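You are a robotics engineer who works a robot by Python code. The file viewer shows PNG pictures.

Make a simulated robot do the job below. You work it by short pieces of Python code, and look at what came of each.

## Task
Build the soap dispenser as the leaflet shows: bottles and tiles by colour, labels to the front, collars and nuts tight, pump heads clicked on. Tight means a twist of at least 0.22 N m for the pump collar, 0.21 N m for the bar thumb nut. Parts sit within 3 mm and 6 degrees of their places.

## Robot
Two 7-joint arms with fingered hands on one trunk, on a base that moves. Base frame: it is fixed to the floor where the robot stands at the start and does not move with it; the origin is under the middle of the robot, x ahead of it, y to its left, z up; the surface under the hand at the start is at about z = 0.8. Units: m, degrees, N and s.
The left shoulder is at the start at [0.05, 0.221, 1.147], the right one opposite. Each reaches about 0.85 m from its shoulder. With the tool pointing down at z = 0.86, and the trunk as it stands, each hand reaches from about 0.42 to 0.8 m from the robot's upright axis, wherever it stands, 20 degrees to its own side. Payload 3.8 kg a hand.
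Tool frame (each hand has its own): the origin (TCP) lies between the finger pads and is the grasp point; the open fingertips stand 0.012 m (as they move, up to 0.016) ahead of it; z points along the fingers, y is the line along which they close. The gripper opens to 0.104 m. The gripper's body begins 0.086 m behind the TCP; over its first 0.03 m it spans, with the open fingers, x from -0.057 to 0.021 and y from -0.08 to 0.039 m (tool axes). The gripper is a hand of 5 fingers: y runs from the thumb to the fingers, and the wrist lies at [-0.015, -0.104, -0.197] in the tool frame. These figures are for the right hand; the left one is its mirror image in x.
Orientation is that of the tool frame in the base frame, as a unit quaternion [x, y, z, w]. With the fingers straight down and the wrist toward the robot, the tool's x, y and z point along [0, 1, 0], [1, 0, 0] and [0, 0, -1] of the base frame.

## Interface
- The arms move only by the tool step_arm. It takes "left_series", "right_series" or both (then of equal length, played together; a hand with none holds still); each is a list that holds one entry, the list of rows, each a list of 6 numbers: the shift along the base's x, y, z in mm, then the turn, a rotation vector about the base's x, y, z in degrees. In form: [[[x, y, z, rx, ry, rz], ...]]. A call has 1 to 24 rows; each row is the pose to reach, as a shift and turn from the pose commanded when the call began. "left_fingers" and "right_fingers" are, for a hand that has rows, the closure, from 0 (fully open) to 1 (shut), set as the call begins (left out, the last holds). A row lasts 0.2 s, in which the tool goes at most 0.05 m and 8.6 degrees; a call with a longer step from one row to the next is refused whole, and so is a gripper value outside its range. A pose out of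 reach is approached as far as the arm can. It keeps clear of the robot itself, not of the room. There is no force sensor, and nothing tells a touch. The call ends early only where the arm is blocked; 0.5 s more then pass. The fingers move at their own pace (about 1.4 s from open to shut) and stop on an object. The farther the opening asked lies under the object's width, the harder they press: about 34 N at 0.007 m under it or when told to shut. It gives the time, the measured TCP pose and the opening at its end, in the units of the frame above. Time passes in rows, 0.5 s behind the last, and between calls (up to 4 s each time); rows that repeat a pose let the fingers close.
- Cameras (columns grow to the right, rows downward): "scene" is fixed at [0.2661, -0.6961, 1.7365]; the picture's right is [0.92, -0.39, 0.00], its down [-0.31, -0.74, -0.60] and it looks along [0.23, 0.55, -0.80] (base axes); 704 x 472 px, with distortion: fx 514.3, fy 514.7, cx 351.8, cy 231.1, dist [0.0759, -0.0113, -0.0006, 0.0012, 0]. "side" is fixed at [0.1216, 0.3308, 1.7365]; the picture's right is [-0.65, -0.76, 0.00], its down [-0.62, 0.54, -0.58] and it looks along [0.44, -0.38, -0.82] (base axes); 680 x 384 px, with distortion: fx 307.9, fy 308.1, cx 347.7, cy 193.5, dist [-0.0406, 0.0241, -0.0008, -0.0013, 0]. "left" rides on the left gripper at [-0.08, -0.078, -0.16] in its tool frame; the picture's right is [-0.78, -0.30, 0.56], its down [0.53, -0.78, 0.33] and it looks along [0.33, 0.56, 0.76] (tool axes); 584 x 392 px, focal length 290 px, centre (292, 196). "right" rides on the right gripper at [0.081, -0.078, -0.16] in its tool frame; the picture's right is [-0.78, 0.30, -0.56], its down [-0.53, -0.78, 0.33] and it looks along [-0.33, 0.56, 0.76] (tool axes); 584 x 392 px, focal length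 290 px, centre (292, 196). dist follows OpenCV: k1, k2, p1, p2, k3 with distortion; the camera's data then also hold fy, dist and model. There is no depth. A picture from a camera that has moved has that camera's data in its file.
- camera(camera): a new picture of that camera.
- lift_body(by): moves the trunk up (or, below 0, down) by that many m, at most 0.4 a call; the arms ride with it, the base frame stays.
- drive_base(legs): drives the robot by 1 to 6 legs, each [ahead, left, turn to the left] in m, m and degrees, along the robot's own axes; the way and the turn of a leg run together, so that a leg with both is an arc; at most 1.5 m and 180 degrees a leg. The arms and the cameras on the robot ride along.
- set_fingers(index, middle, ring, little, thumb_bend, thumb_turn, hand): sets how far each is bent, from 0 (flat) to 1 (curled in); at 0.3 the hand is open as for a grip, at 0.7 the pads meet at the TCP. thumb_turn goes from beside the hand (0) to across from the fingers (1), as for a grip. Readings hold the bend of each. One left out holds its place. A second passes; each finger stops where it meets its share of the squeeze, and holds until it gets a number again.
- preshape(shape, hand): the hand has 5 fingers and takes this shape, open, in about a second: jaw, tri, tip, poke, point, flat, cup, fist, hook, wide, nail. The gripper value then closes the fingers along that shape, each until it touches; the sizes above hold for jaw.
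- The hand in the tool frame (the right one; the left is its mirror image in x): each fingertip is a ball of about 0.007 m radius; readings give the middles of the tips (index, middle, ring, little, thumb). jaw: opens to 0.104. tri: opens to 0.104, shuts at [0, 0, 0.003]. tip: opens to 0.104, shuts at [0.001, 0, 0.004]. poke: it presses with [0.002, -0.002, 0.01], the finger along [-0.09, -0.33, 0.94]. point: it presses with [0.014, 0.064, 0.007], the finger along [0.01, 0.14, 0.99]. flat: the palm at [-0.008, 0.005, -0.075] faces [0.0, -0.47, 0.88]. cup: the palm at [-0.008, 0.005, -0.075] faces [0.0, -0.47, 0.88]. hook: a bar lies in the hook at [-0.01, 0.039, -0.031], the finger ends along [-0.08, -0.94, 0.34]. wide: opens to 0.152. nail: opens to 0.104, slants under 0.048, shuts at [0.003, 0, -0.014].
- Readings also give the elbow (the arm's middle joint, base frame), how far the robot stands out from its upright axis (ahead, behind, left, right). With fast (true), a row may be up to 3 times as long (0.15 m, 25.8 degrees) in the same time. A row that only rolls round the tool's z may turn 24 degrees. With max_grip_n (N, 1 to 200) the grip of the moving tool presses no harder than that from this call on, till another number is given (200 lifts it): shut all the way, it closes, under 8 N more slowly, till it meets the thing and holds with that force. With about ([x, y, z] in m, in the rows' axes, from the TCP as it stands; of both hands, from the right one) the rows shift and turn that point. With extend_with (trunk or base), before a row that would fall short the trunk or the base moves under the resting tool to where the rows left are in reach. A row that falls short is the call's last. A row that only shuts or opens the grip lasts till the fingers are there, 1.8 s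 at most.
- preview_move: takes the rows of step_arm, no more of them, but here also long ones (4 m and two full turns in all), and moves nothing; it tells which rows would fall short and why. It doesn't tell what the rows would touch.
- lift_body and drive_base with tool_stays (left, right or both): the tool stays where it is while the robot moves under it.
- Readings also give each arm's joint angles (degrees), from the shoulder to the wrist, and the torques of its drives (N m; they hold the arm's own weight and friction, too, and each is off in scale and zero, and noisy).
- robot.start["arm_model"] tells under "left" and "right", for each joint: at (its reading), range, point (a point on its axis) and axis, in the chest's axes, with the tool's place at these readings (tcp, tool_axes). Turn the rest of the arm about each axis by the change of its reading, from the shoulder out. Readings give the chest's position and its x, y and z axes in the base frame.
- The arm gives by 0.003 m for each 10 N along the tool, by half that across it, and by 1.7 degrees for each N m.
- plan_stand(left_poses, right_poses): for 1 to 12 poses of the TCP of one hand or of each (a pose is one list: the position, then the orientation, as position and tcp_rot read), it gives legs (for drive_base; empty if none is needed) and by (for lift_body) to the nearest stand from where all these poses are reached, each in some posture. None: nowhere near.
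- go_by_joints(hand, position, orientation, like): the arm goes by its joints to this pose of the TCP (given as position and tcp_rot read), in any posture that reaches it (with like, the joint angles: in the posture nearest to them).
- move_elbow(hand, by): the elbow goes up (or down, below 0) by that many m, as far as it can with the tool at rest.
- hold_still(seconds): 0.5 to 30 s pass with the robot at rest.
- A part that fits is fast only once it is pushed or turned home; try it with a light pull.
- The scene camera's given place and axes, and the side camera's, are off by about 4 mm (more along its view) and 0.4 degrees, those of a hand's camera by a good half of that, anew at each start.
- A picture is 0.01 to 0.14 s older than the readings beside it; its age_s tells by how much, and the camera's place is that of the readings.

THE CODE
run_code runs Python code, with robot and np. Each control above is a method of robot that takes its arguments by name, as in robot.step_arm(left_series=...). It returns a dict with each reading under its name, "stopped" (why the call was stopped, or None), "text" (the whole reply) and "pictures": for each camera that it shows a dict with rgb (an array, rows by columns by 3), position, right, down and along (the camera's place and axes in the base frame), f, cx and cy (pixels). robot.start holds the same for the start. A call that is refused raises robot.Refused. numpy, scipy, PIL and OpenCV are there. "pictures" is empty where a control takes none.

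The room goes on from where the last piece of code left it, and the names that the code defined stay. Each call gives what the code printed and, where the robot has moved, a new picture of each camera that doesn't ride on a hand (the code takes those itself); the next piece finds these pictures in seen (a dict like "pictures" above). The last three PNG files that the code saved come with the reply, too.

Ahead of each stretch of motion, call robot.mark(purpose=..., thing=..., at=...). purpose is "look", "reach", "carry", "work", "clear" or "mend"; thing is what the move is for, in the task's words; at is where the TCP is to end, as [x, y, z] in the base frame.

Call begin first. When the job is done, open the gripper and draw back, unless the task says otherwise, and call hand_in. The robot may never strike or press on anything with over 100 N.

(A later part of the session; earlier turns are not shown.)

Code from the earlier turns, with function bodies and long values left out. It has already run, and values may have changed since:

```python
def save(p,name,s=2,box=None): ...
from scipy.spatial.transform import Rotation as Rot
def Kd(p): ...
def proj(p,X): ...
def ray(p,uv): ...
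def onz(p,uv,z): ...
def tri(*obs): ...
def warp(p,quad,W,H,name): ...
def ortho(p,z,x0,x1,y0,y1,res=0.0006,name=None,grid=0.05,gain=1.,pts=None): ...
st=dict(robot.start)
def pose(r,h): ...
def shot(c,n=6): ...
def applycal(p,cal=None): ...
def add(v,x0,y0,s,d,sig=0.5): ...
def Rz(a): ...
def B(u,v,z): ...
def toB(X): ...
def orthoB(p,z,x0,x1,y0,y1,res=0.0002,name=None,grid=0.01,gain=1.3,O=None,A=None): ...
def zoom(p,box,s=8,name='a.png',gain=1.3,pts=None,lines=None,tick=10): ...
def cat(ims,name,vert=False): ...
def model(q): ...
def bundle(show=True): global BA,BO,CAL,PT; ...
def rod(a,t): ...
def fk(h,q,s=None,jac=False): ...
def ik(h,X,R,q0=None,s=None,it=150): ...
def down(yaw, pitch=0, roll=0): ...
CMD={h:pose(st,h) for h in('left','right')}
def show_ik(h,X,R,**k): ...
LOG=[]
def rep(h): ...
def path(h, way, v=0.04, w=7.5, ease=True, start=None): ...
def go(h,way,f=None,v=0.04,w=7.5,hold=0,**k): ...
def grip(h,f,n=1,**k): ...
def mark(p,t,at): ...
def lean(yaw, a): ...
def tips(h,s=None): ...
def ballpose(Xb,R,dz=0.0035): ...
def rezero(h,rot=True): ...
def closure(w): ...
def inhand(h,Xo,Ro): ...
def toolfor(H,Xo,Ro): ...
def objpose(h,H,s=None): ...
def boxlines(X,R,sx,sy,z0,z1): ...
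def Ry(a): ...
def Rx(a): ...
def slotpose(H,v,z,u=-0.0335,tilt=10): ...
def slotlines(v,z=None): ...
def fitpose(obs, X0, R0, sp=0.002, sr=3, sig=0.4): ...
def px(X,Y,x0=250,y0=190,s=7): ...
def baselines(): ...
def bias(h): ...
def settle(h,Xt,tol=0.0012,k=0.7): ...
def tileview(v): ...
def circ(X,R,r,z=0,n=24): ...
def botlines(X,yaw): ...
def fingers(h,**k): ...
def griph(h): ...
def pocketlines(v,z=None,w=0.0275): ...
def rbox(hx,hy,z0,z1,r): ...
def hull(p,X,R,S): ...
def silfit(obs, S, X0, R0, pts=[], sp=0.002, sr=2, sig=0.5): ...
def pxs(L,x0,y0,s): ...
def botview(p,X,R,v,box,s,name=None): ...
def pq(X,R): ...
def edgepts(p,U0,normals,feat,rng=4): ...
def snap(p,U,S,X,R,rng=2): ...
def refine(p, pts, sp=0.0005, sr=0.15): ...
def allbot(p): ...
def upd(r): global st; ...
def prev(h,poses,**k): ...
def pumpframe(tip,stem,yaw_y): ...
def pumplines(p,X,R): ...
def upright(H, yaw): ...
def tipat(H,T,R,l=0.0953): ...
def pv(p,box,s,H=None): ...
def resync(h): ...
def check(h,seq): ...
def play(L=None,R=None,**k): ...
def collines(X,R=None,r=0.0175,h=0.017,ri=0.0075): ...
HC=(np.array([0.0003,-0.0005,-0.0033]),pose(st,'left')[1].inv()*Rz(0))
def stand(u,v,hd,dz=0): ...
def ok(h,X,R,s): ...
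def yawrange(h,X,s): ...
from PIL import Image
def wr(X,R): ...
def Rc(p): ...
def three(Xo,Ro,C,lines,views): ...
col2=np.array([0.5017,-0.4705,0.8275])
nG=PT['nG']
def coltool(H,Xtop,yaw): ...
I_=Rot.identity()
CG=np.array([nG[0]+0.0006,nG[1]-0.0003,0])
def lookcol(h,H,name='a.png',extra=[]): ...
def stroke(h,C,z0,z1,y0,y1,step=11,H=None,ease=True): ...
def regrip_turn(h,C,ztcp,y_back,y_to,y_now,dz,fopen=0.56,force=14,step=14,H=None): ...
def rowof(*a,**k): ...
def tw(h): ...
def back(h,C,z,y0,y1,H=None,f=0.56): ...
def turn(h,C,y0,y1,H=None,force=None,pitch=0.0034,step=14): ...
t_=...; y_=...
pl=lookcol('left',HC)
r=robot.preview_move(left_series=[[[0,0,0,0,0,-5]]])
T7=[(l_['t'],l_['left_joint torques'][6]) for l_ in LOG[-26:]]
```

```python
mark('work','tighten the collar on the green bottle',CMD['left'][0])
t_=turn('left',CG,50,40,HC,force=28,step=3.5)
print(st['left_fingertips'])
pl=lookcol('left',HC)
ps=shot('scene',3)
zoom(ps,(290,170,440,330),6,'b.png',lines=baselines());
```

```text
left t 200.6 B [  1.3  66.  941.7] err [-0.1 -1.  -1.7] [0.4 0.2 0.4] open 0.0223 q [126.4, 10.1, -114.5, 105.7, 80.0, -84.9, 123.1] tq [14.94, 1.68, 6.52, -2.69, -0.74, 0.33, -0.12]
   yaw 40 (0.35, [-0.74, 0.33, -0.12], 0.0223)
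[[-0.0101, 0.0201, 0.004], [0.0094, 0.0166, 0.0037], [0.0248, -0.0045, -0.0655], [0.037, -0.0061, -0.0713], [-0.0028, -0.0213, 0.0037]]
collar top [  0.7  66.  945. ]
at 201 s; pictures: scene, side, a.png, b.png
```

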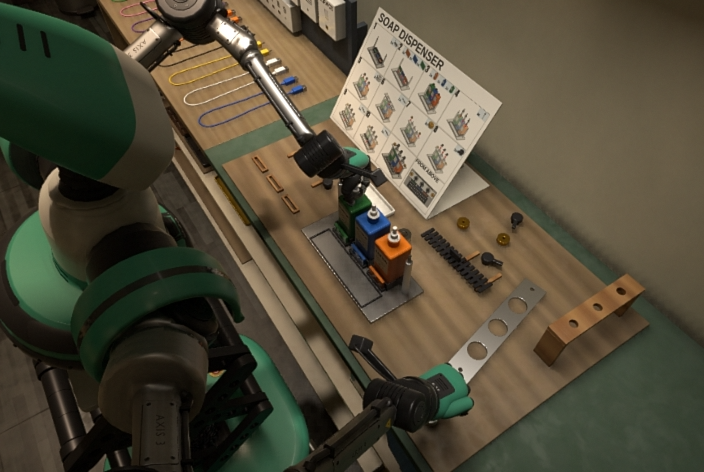

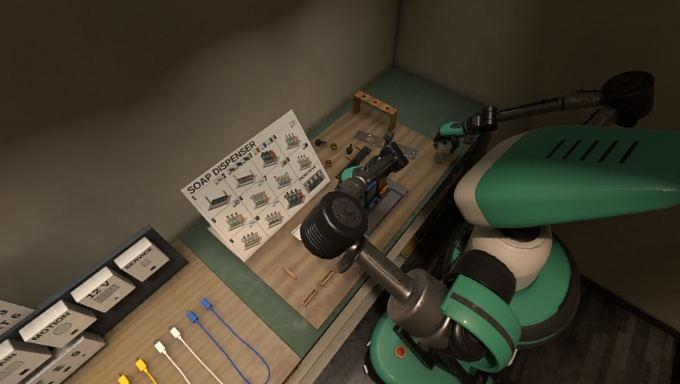

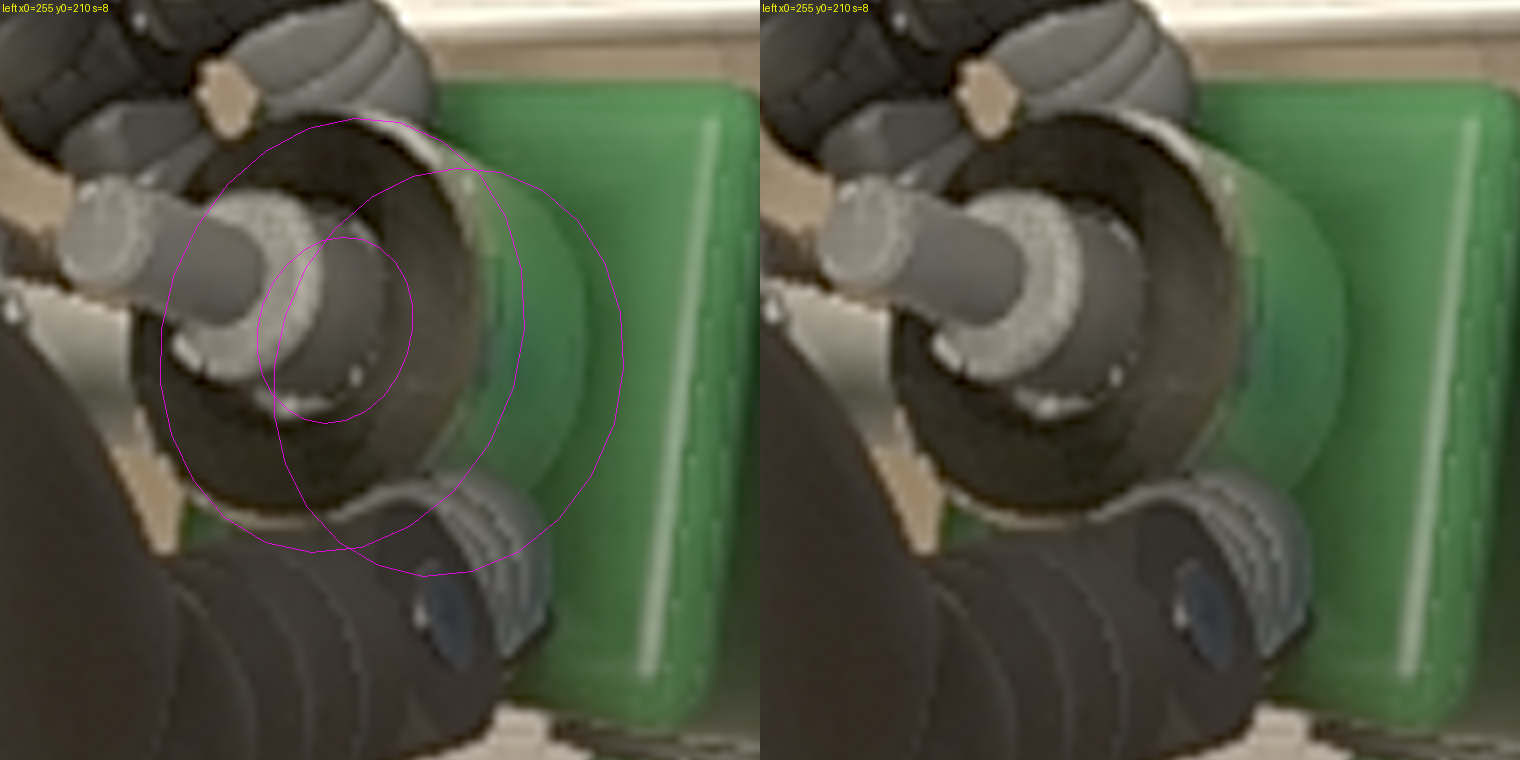

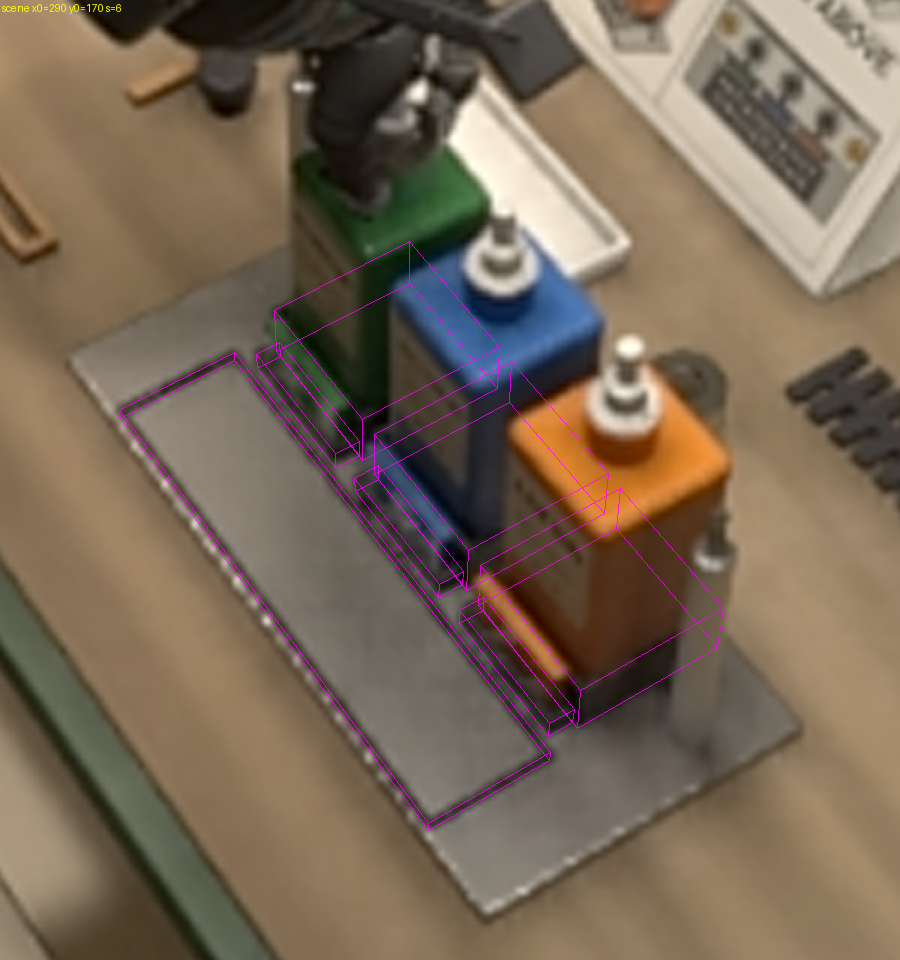

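```python
t_=turn('left',CG,40,25,HC,step=4)
print(st['left_fingertips'])
pl=lookcol('left',HC)
```

```text
left t 201.9 B [  2.4  68.2 942.2] err [ 0.6  1.6 -1. ] [0.5 0.1 1. ] open 0.0214 q [128.5, 15.1, -115.4, 111.4, 75.1, -76.9, 112.7] tq [13.94, -0.26, 6.97, -2.85, -1.14, 1.04, -0.07]
   yaw 25 (0.99, [-1.14, 1.04, -0.07], 0.0214)
[[-0.0101, 0.0201, 0.004], [0.01, 0.0158, 0.004], [0.0248, -0.0045, -0.0655], [0.037, -0.0061, -0.0713], [-0.0039, -0.0199, 0.0032]]
collar top [  1.8  68.4 945.5]
at 202 s; pictures: scene, side, a.png
```

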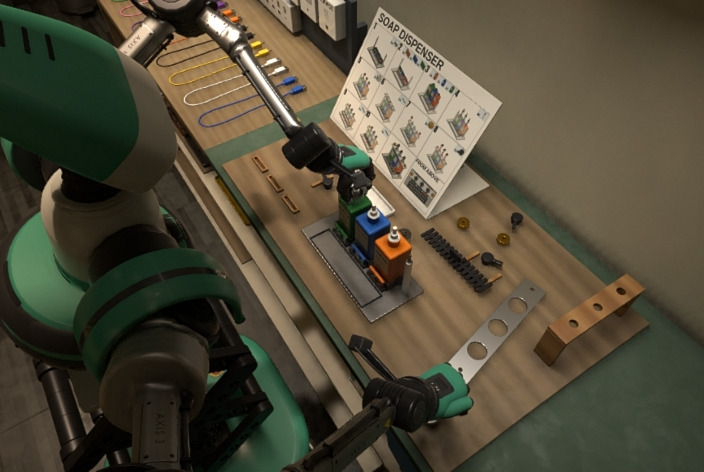

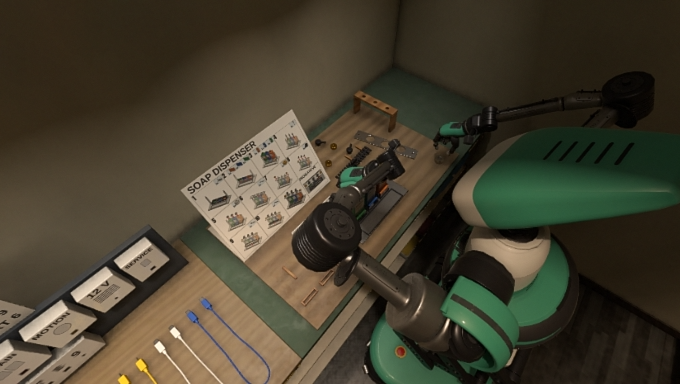

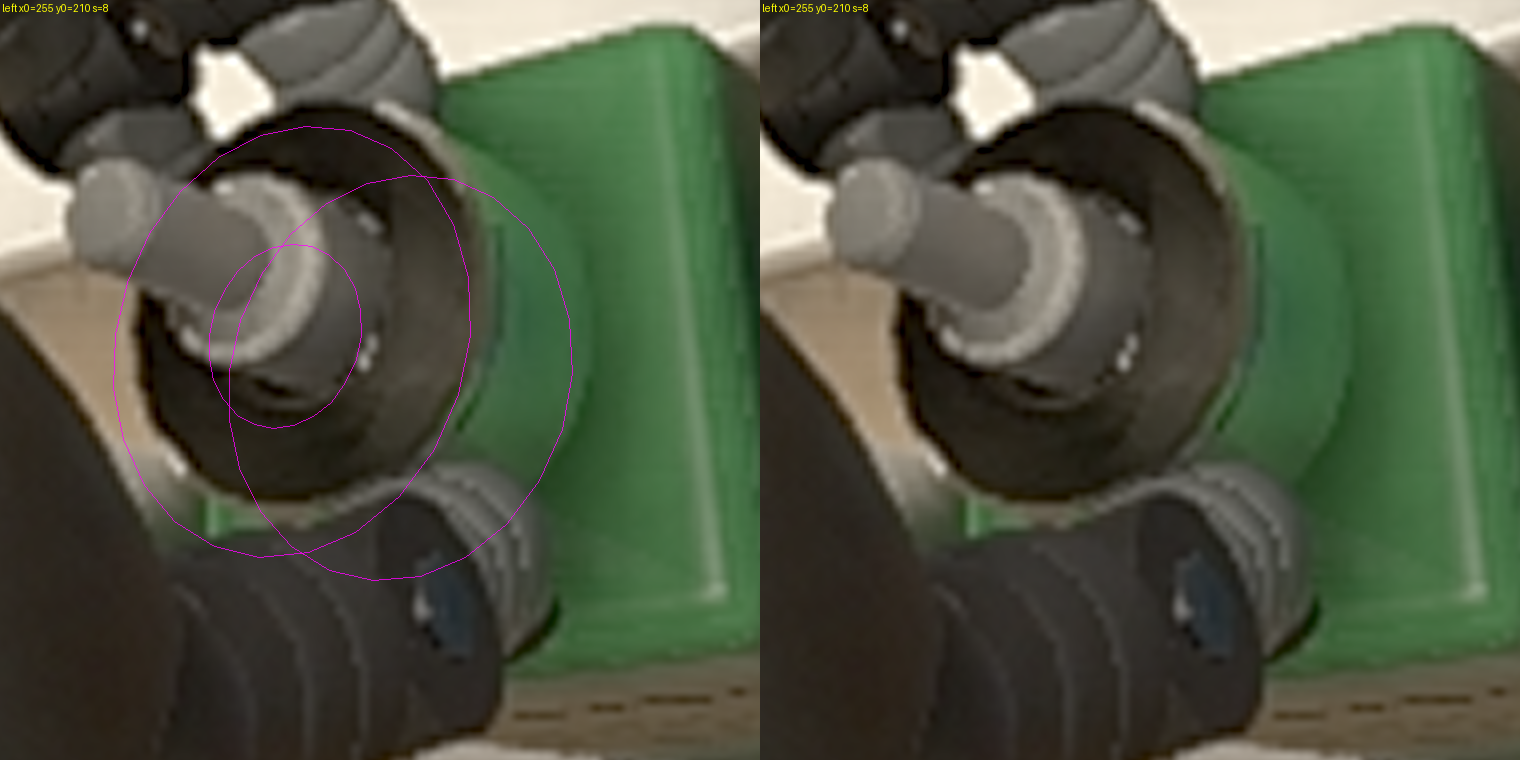

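```python
def jac(h,q):
    X0,R0=fk(h,q)[:2]
    if not isinstance(R0,Rot): R0=Rot.from_matrix(R0)
    J=np.zeros((6,7))
    for i in range(7):
        q2=np.array(q,float); q2[i]+=0.1
        X1,R1=fk(h,q2)[:2]
        if not isinstance(R1,Rot): R1=Rot.from_matrix(R1)
        J[:3,i]=(X1-X0)/np.radians(0.1); J[3:,i]=(R1*R0.inv()).as_rotvec()/np.radians(0.1)
    return J
SG=np.array([0.7,0.7,0.5,0.4,0.12,0.12,0.05])
def wrench(h,l,base):
    J=jac(h,l[h+'_joint angles']); d=np.array(l[h+'_joint torques'])-np.array(base)
    A=np.vstack([J.T/SG[:,None],np.diag([1/10,1/10,1/10,1/0.25,1/0.25,1/2.0])]); b=np.r_[d/SG,np.zeros(6)]
    w=np.linalg.lstsq(A,b,rcond=None)[0]; C=np.linalg.inv(A.T@A)
    return np.round(w,2),np.round(np.sqrt(np.diag(C)),2)
Lg={l_['t']:l_ for l_ in LOG}
ts=sorted(Lg)[-3:]; print(ts)
b50=[15.3,2.2,6.2,-3.2,-0.5,-0.35,0.07]; b40=[15.3,1.8,6.5,-3.2,-0.58,-0.27,0.07]; b25=[15.3,1.3,6.8,-3.2,-0.68,-0.17,0.07]
for t_,b_ in zip(ts,(b50,b40,b25)): print(t_,wrench('left',Lg[t_],b_))
print(np.round(jac('left',st['left_joint angles']),3))
```

```text
[199.4, 200.6, 201.9]
199.4 (array([ 0.15, -0.11,  0.29, -0.13, -0.1 , -0.36]), array([1.04, 1.08, 1.18, 0.22, 0.19, 0.13]))
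200.6 (array([ 0.83, -0.92, -1.76, -0.1 , -0.05, -0.36]), array([1.06, 1.09, 1.21, 0.22, 0.19, 0.13]))
201.9 (array([ 3.33, -3.78, -4.58,  0.02, -0.12, -0.4 ]), array([1.1 , 1.1 , 1.26, 0.22, 0.19, 0.13]))
[[ 0.187  0.152  0.004 -0.363 -0.187  0.013  0.026]
 [ 0.035  0.301 -0.364 -0.089 -0.007 -0.22  -0.027]
 [ 0.417  0.116  0.306 -0.165 -0.096 -0.03   0.009]
 [ 0.183 -0.485 -0.778  0.267 -0.246 -0.832 -0.54 ]
 [-0.983 -0.09  -0.41   0.471  0.877  0.028 -0.268]
 [ 0.     0.87  -0.476 -0.841  0.413 -0.554  0.797]]
at 202 s; pictures: none, as the robot has not moved
```

```python
t_=turn('left',CG,25,19,HC,step=3)
print(st['left_fingertips'])
print(wrench('left',st,[15.3,1.1,6.9,-3.2,-0.69,-0.11,0.07]))
pl=lookcol('left',HC)
ps=shot('scene',3)
zoom(ps,(290,170,440,330),6,'b.png',lines=baselines());
```

```text
left t 202.7 B [  3.5  66.6 945.5] err [2.  0.3 2.3] [0.2 0.1 0.2] open 0.0151 q [128.5, 17.7, -115.5, 113.0, 72.8, -73.2, 106.8] tq [13.02, 0.41, 6.24, -0.96, 0.21, 0.68, 0.08]
   yaw 19 (0.22, [0.21, 0.68, 0.08], 0.0151)
[[-0.0084, 0.0034, 0.0], [0.0088, 0.0091, -0.0002], [0.0248, -0.0045, -0.0655], [0.037, -0.0061, -0.0713], [0.0092, 0.0009, -0.0049]]
(array([-2.68, -2.19, -4.52, -0.18, -0.04, -0.09]), array([1.12, 1.11, 1.28, 0.22, 0.2 , 0.13]))
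collar top [  3.   66.8 948.8]
at 203 s; pictures: scene, side, a.png, b.png
```

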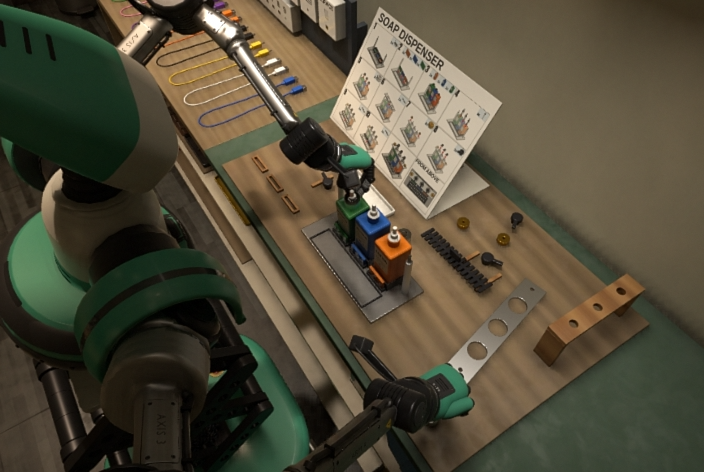

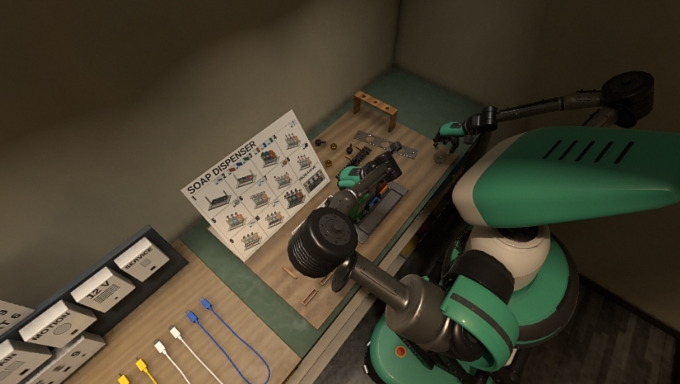

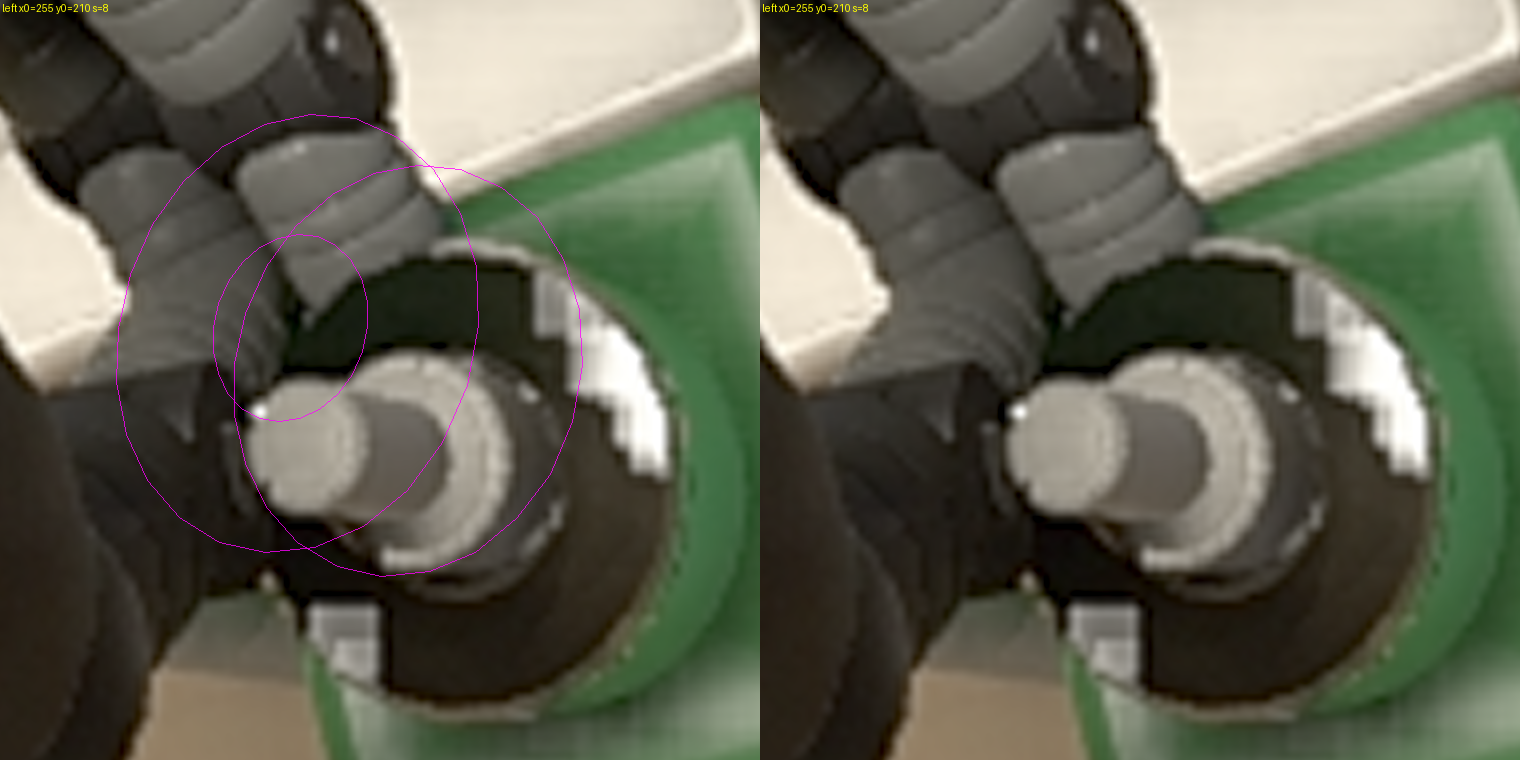

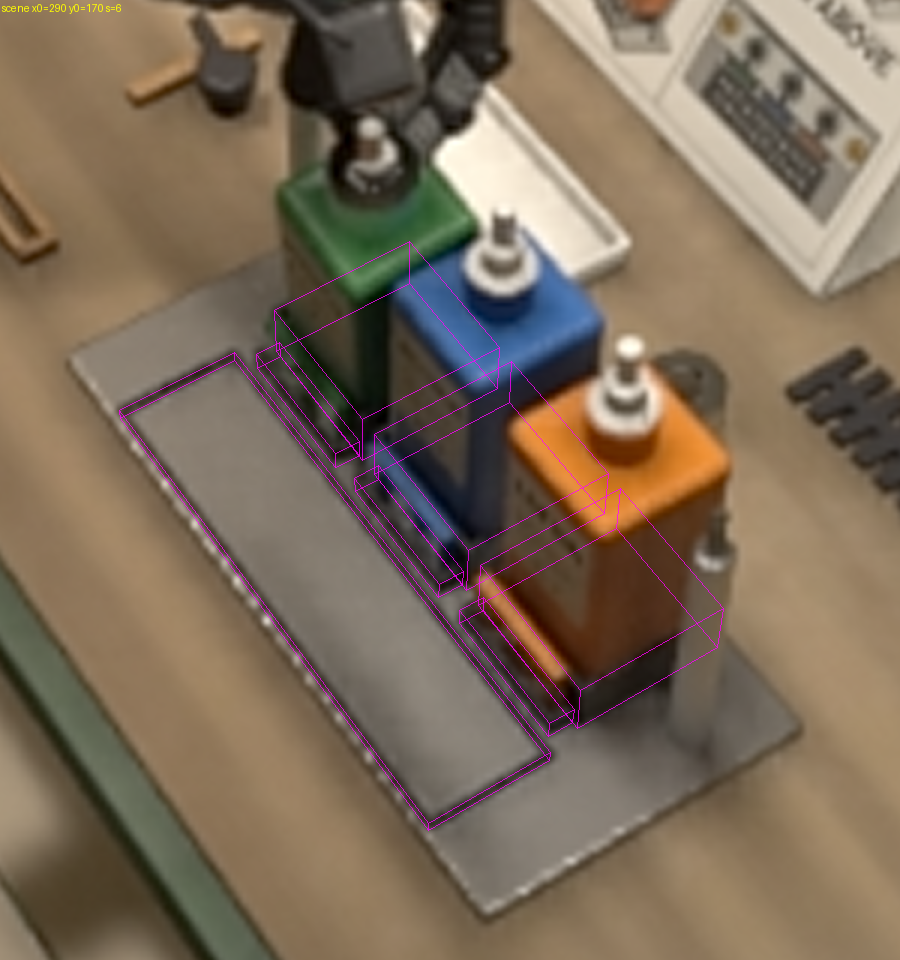

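```python
Image.fromarray(np.clip(pl['rgb'],0,255).astype(np.uint8)).resize((1168,784),Image.LANCZOS).save('b.png')
ps=shot('scene',4)
zoom(ps,(320,175,385,260),11,'a.png',gain=1.8)
Ct=tri((pl,px(308,446,255,210,8)),(ps,px(370,128,290,170,6))); print(Ct)
Ct=Ct[0] if isinstance(Ct,tuple) else Ct
print('stem top B',toB(Ct)*1000)
Cc=onz(pl,px(465,480,255,210,8),0.950); print('collar top B',toB(Cc)*1000, 'tool',pose(st,'left')[1].inv().apply(Cc-pose(st,'left')[0])*1000)
print([np.round(toB(x)*1000) for x in tips('left')])
```

```text
(array([ 0.5253, -0.0684,  0.9768]), [array([-0.8,  1.2]), array([0.4, 0.1])])
stem top B [-16.9681  50.3684 976.814 ]
collar top B [-13.8286  53.4169 950.    ] tool [-10.3095 -19.1792  -4.5325]
[array([  8.,  59., 945.]), array([ 11.,  77., 946.]), array([  -5.,   90., 1011.]), array([  -8.,  102., 1017.]), array([  3.,  76., 950.])]
at 203 s; pictures: b.png, a.png
```

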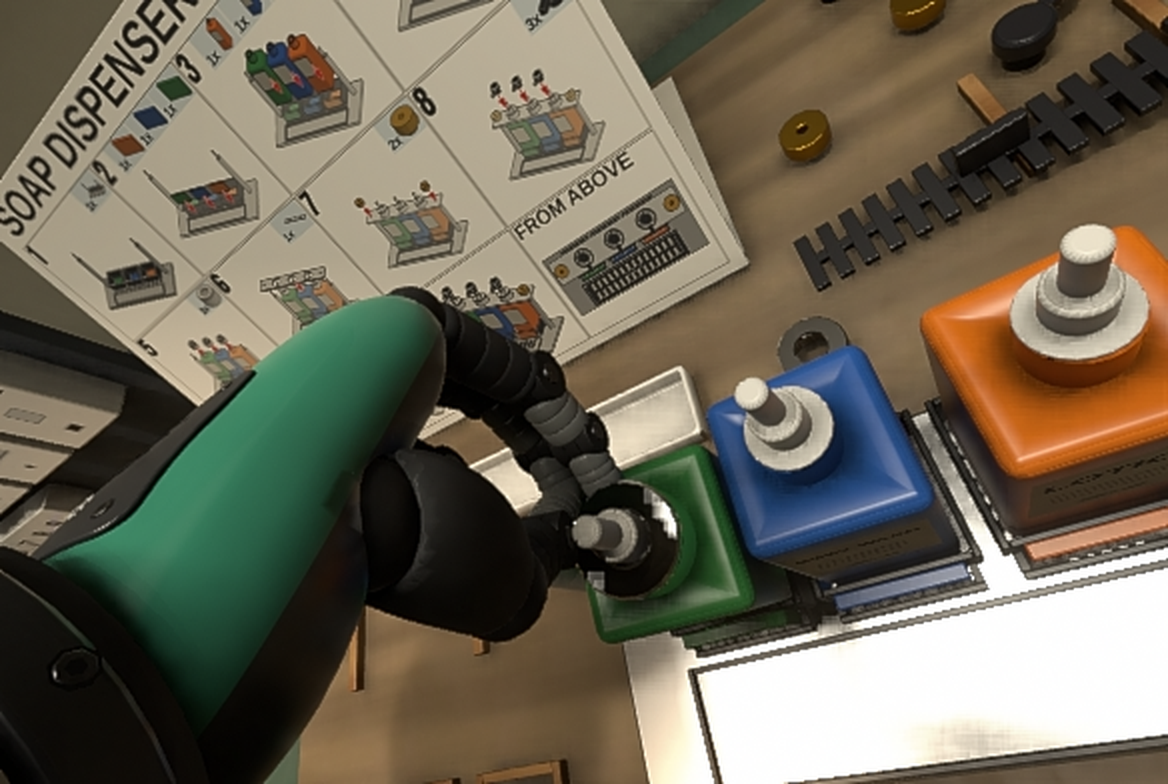

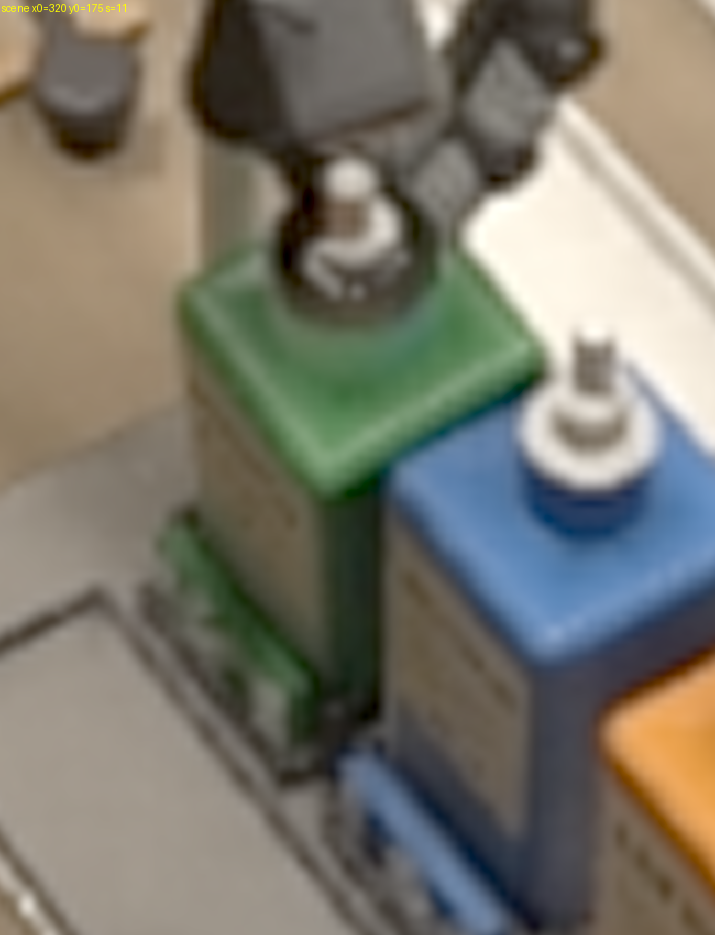

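```python
X_,R_=CMD['left']
dB=B(0.019,0.019,0)-B(0,0,0)
mark('mend','green bottle back upright',X_+dB+[0,0,0.003])
go('left',[(X_+dB*0.15+[0,0,0.002],R_),(X_+dB+[0,0,0.003],R_)],v=0.004)
ps=shot('scene',4); pl=shot('left',3)
a_=zoom(ps,(320,170,385,260),10,'a.png',gain=1.8,lines=pumplines(ps,nG+[0,0,0.0012],I_))
Image.fromarray(np.clip(pl['rgb'],0,255).astype(np.uint8)).resize((1168,784),Image.LANCZOS).save('b.png')
```

```text
left t 205.0 B [ 22.2  85.1 944.7] err [ 1.8 -0.3 -1.5] [0.1 0.2 0.1] open 0.0 q [128.1, 21.0, -116.4, 112.1, 72.0, -71.6, 103.1] tq [15.52, 0.7, 6.74, -2.81, -0.69, -0.08, 0.12]
at 205 s; pictures: scene, side, a.png, b.png
```

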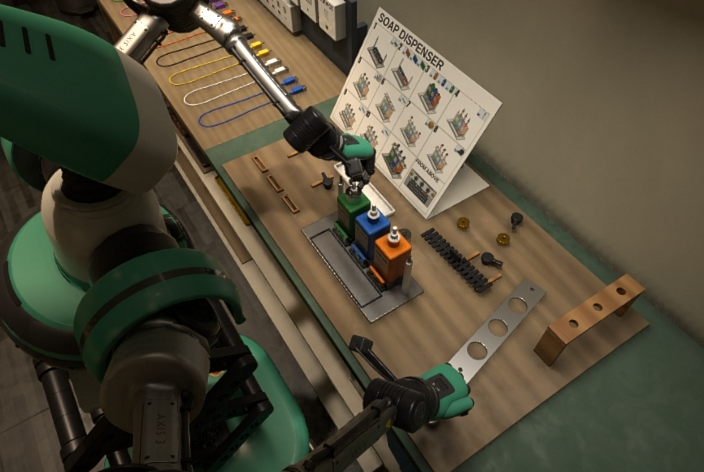

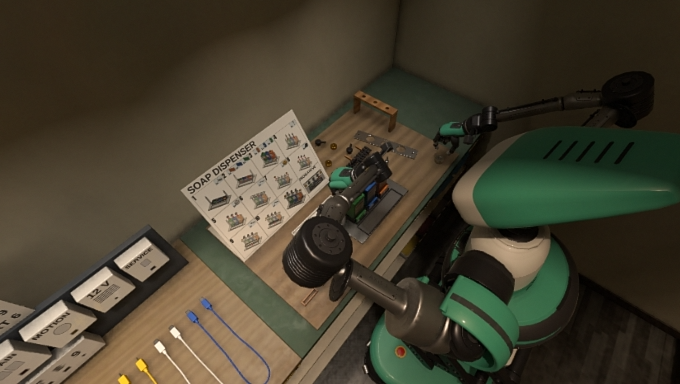

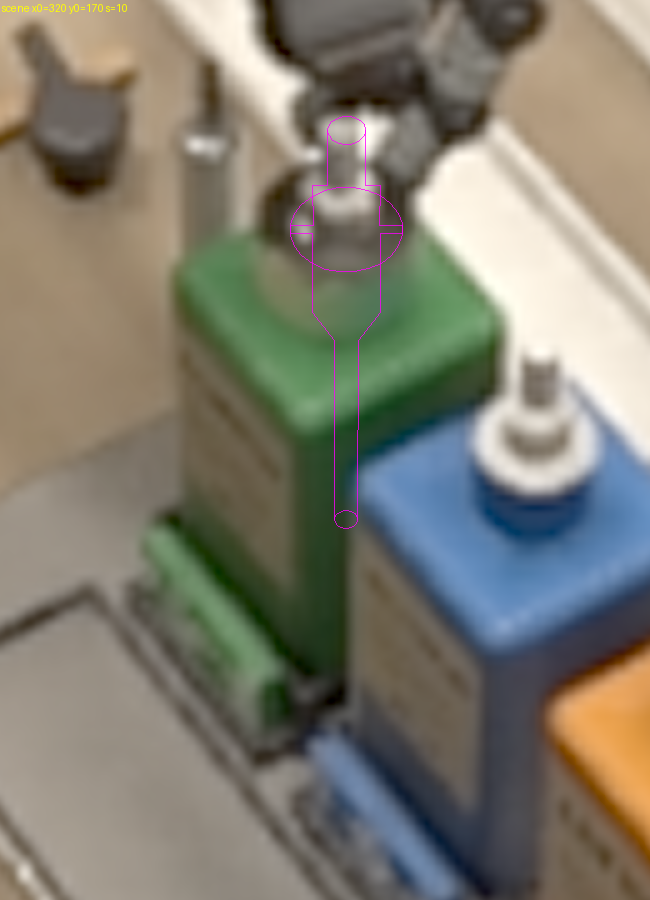

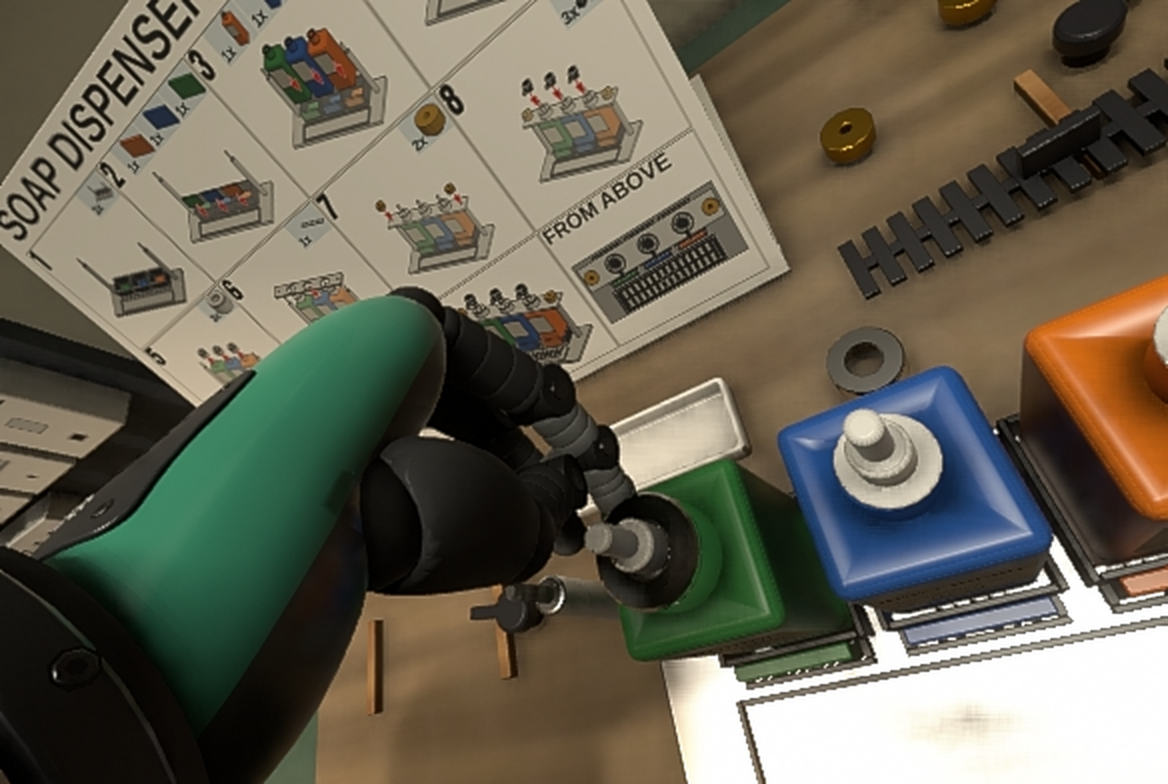

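```python
X_,R_=CMD['left']
mark('mend','check the green collar is still tight',[CG[0],CG[1],0.9435])
go('left',[(X_+[0.002,0.002,0.045],R_)],v=0.025)
Rg=down(35)
go('left',[(np.array([CG[0]+0.004,CG[1]+0.004,0.998]),down(28)),(np.array([CG[0],CG[1],0.992]),Rg)],f=0.50,v=0.006)
print(st['left_fingertips'])
pl=shot('left',4); ps=shot('scene',3)
zoom(pl,(250,200,400,320),7,'a.png',gain=1.4,lines=collines(np.array([CG[0],CG[1],0.948]))+pumplines(pl,nG+[0,0,0.0012],I_));
```

```text
left t 205.9 B [ 21.1  85.5 991.8] err [-1.4 -2.1  0.6] [ 0.4  0.1 -0. ] open 0.0 q [132.0, 22.4, -113.2, 111.2, 77.7, -73.9, 98.4] tq [15.57, 0.39, 6.7, -4.26, -0.59, -0.17, 0.08]
left t 207.6 B [ -0.5  65.8 991.8] err [-1.2 -1.4 -0.2] [-0.   0.2 -0.2] open 0.0517 q [133.1, 13.6, -111.7, 107.7, 84.3, -83.7, 115.1] tq [14.54, 1.57, 6.3, -3.97, -0.6, -0.36, 0.04]
[[-0.0092, 0.0333, 0.0037], [0.0085, 0.0329, 0.0035], [0.025, -0.0071, -0.0547], [0.036, -0.0082, -0.0628], [0.0, -0.0347, 0.0034]]
at 208 s; pictures: scene, side, a.png
```

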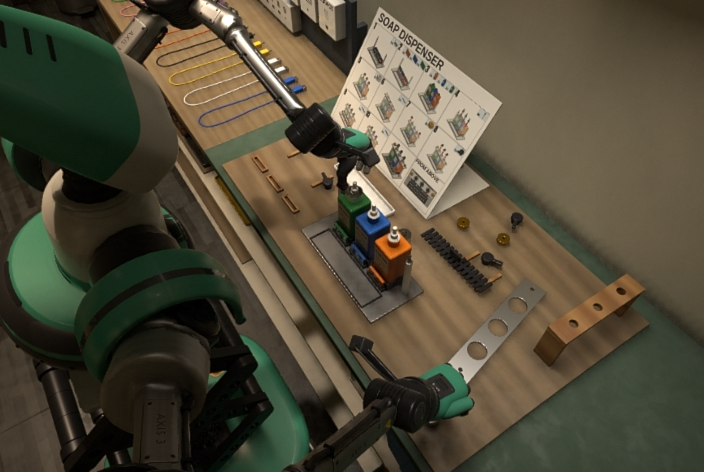

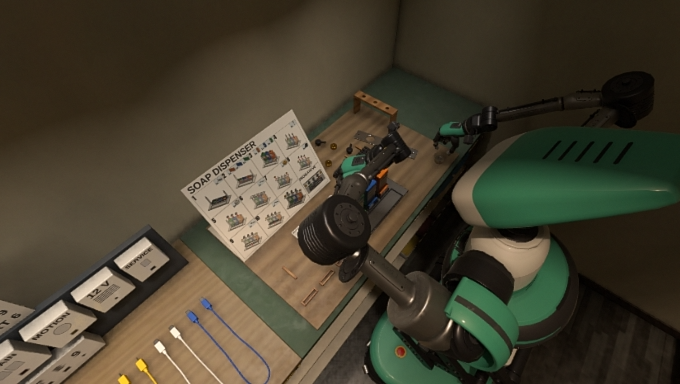

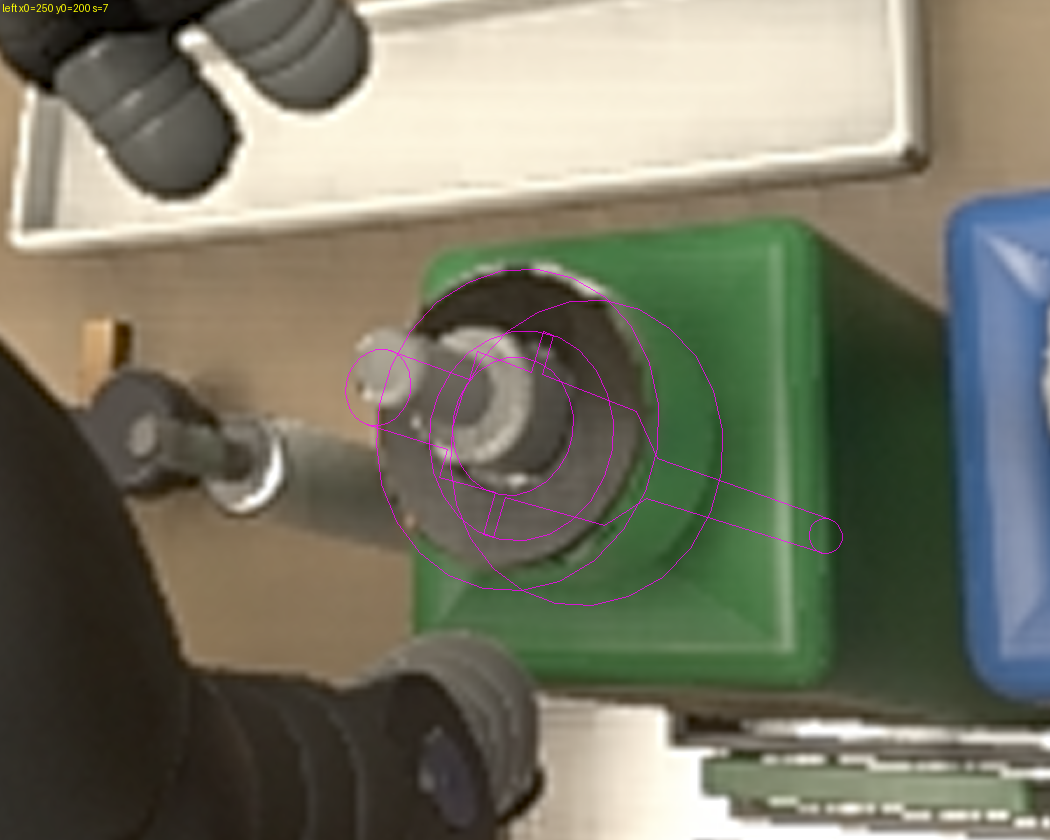

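```python
CG2=CG+np.array([0.0003,0.0004,0])
go('left',[(np.array([CG2[0],CG2[1],0.9445]),Rg)],v=0.025)
base_=np.array(st['left_joint torques'])
def tighten(h,C,y,H,base,force=28,first=8,step=4,nmax=5,goal=0.34):
    out=[]
    for i in range(nmax):
        d=first if i==0 else step
        t_=turn(h,C,y,y-d,H,force=force if i==0 else None,step=4); y-=d
        w=wrench(h,st,base)[0]; ft=np.array(st[h+'_fingertips'])*1000
        T=0.6*t_[0]/1.7+0.4*(-w[5])
        print('   T lag %.2f  T tq %.2f  T %.2f'%(t_[0]/1.7,-w[5],T),'F',w[:3],'thumb',ft[4][:2],'idx',ft[0][:2],'mid',ft[1][:2])
        if T>=goal or abs(ft[4][0])>3.3: break
    return y
y_=tighten('left',CG2,35,HC,base_,nmax=3)
pl=lookcol('left',HC)
```

```text
left t 208.6 B [  0.9  66.6 945.9] err [-0.3 -0.8  1.4] [-0.   0.2 -0.2] open 0.0517 q [128.5, 11.8, -115.8, 108.2, 79.0, -80.5, 119.4] tq [15.79, 1.73, 6.24, -3.15, -0.64, -0.3, 0.06]
left t 210.6 B [  1.3  66.5 945.8] err [-0.5 -0.7  1.4] [0.1 0.2 0.2] open 0.0221 q [128.6, 14.5, -116.0, 110.8, 75.8, -76.7, 113.7] tq [15.01, 1.0, 6.56, -2.47, -0.36, 0.15, -0.04]
   yaw 27 (0.17, [-0.36, 0.15, -0.04], 0.0221)
   T lag 0.10  T tq 0.13  T 0.11 F [-0.85 -1.52 -1.09] thumb [ -3.3 -22.2] idx [-9.1 17.3] mid [ 9.8 18.3]
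left t 211.3 B [  2.   66.  944.3] err [ 0.3 -1.1 -0.1] [0.1 0.2 0.4] open 0.0204 q [128.6, 15.8, -116.1, 111.8, 74.4, -74.7, 110.6] tq [13.95, 1.13, 6.41, -2.26, -0.56, 0.16, -0.11]
   yaw 23 (0.41, [-0.56, 0.16, -0.11], 0.0204)
   T lag 0.24  T tq 0.24  T 0.24 F [-0.15 -1.35 -2.51] thumb [ -3.3 -22.2] idx [-7.8 16.6] mid [ 9.8 18.3]
left t 212.2 B [  2.   65.9 944.2] err [ 0.3 -1.1 -0.1] [0.4 0.3 0.7] open 0.0206 q [128.5, 17.1, -116.1, 112.7, 73.2, -72.8, 107.5] tq [14.13, 0.44, 7.37, -1.85, -0.58, 0.38, -0.12]
   yaw 19 (0.7, [-0.58, 0.38, -0.12], 0.0206)
   T lag 0.41  T tq 0.27  T 0.36 F [-1.2  -2.79 -1.26] thumb [ -4.  -21.9] idx [-8.7 17.9] mid [ 9.1 16.8]
collar top [  1.4  66.1 947.5]
at 212 s; pictures: scene, side, a.png
```

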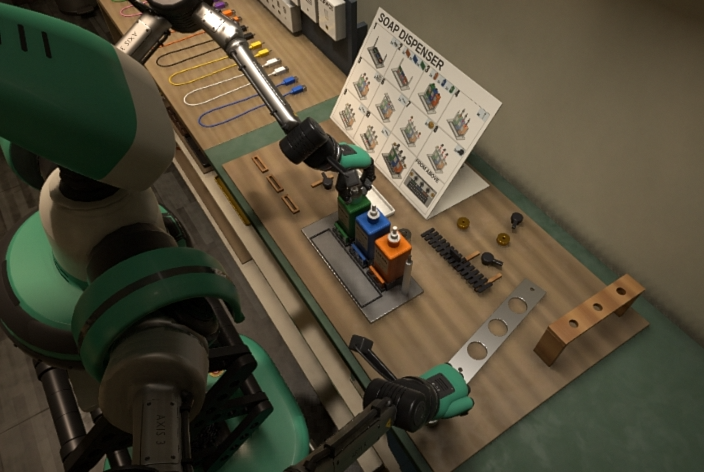

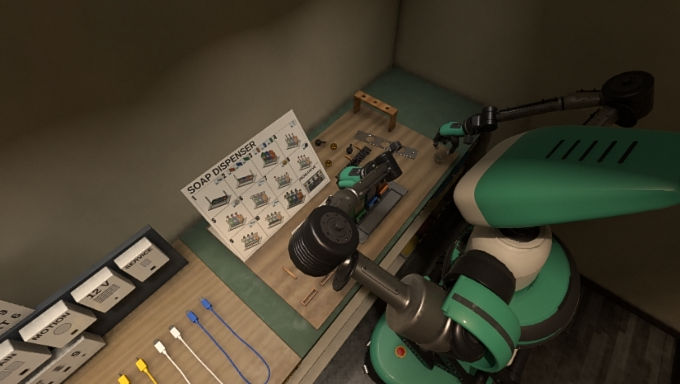

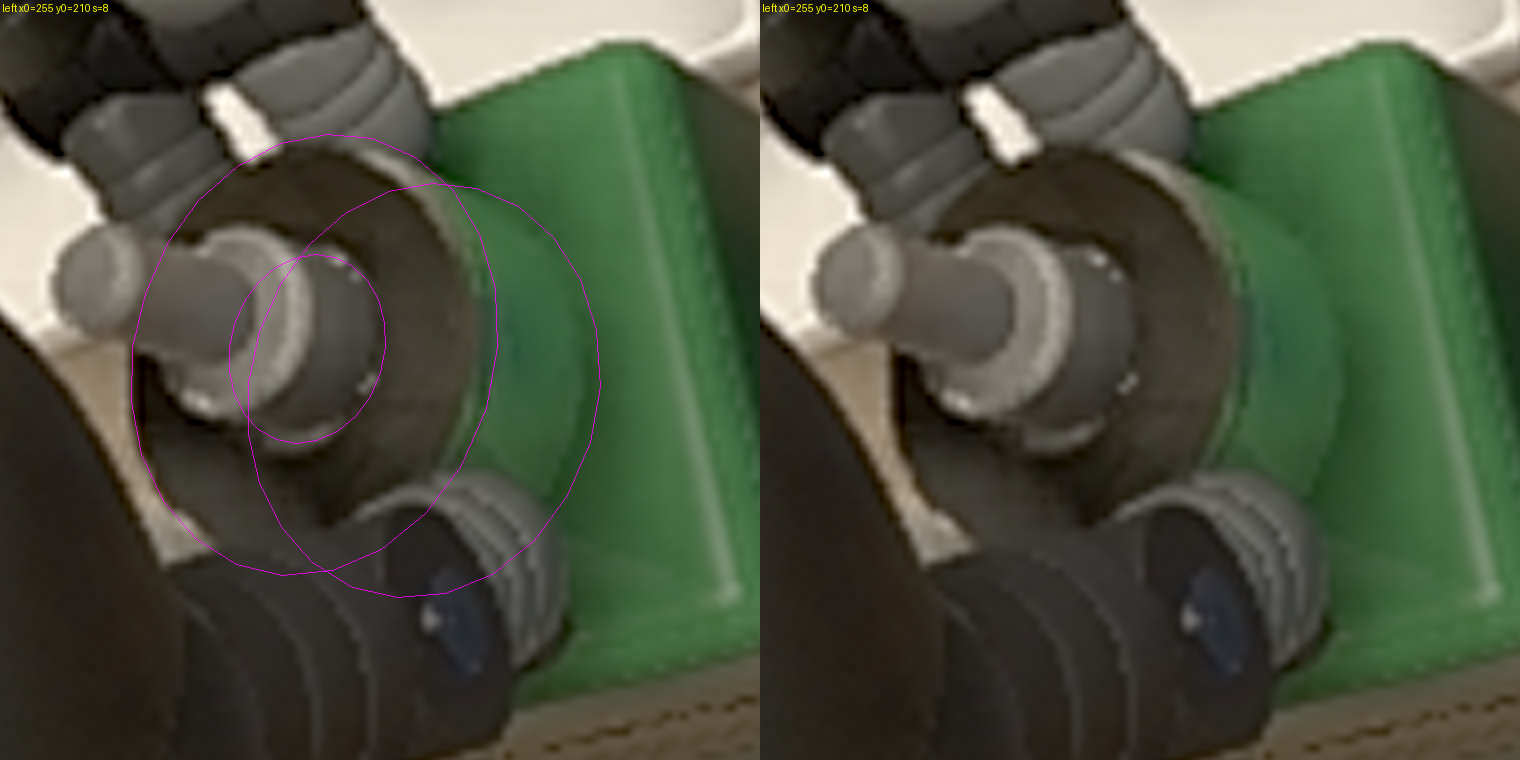

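```python
X_,R_=CMD['left']
PK=B(0.02,0.31,1.0)
mark('clear','green collar',PK)
rows=[(X_,R_)]+path('left',[(X_+[0,0,0.055],R_),(B(0.01,0.16,1.03),down(12)),(PK,down(5))])
play(L=rows,lf=0.5)
mark('reach','near collar',col2+[0,0,-0.004])
r=robot.preshape(shape='tri',hand='right'); upd(r); rep('right')
pr=shot('right',5); ps=shot('scene',4); pd=shot('side',4)
uv=np.array(proj(pr,col2)).ravel(); print(uv)
zoom(pr,(int(uv[0])-40,int(uv[1])-35,int(uv[0])+40,int(uv[1])+35),10,'a.png',gain=2,lines=collines(col2))
three(None,None,nG+[0,0,0.0],lambda p_:collines(np.array([CG[0],CG[1],0.948]))+pumplines(p_,nG+[0,0,0.0012],I_),((ps,12,(20,32)),(pd,18,(13,21))))
uv=np.array(proj(pr,col2)).ravel()
zoom(pr,(int(uv[0])-40,int(uv[1])-35,int(uv[0])+40,int(uv[1])+35),10,'b.png',gain=2,lines=collines(col2));
```

```text
left t 215.9 B [  21.8  311.  1000.7] err [1.6 1.3 0.7] [0.3 0.2 0.2] open 0.0518 q [141.8, 69.9, -124.6, 124.4, 76.3, -62.7, 51.9] tq [11.05, -4.7, 7.75, -2.39, -0.45, 0.49, 0.04]
right t 216.8 B [-111.8 -339.7  878.3] err [-0.1  1.3  0.8] [ 0.  -0.2  0.1] open 0.101 q [42.8, 125.4, -62.5, 134.1, 74.2, -19.6, 32.3] tq [1.57, 9.47, 7.13, -0.85, -0.01, 1.01, 0.21]
[256.3838 259.3031]
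at 217 s; pictures: scene, side, a.png, b.png
```

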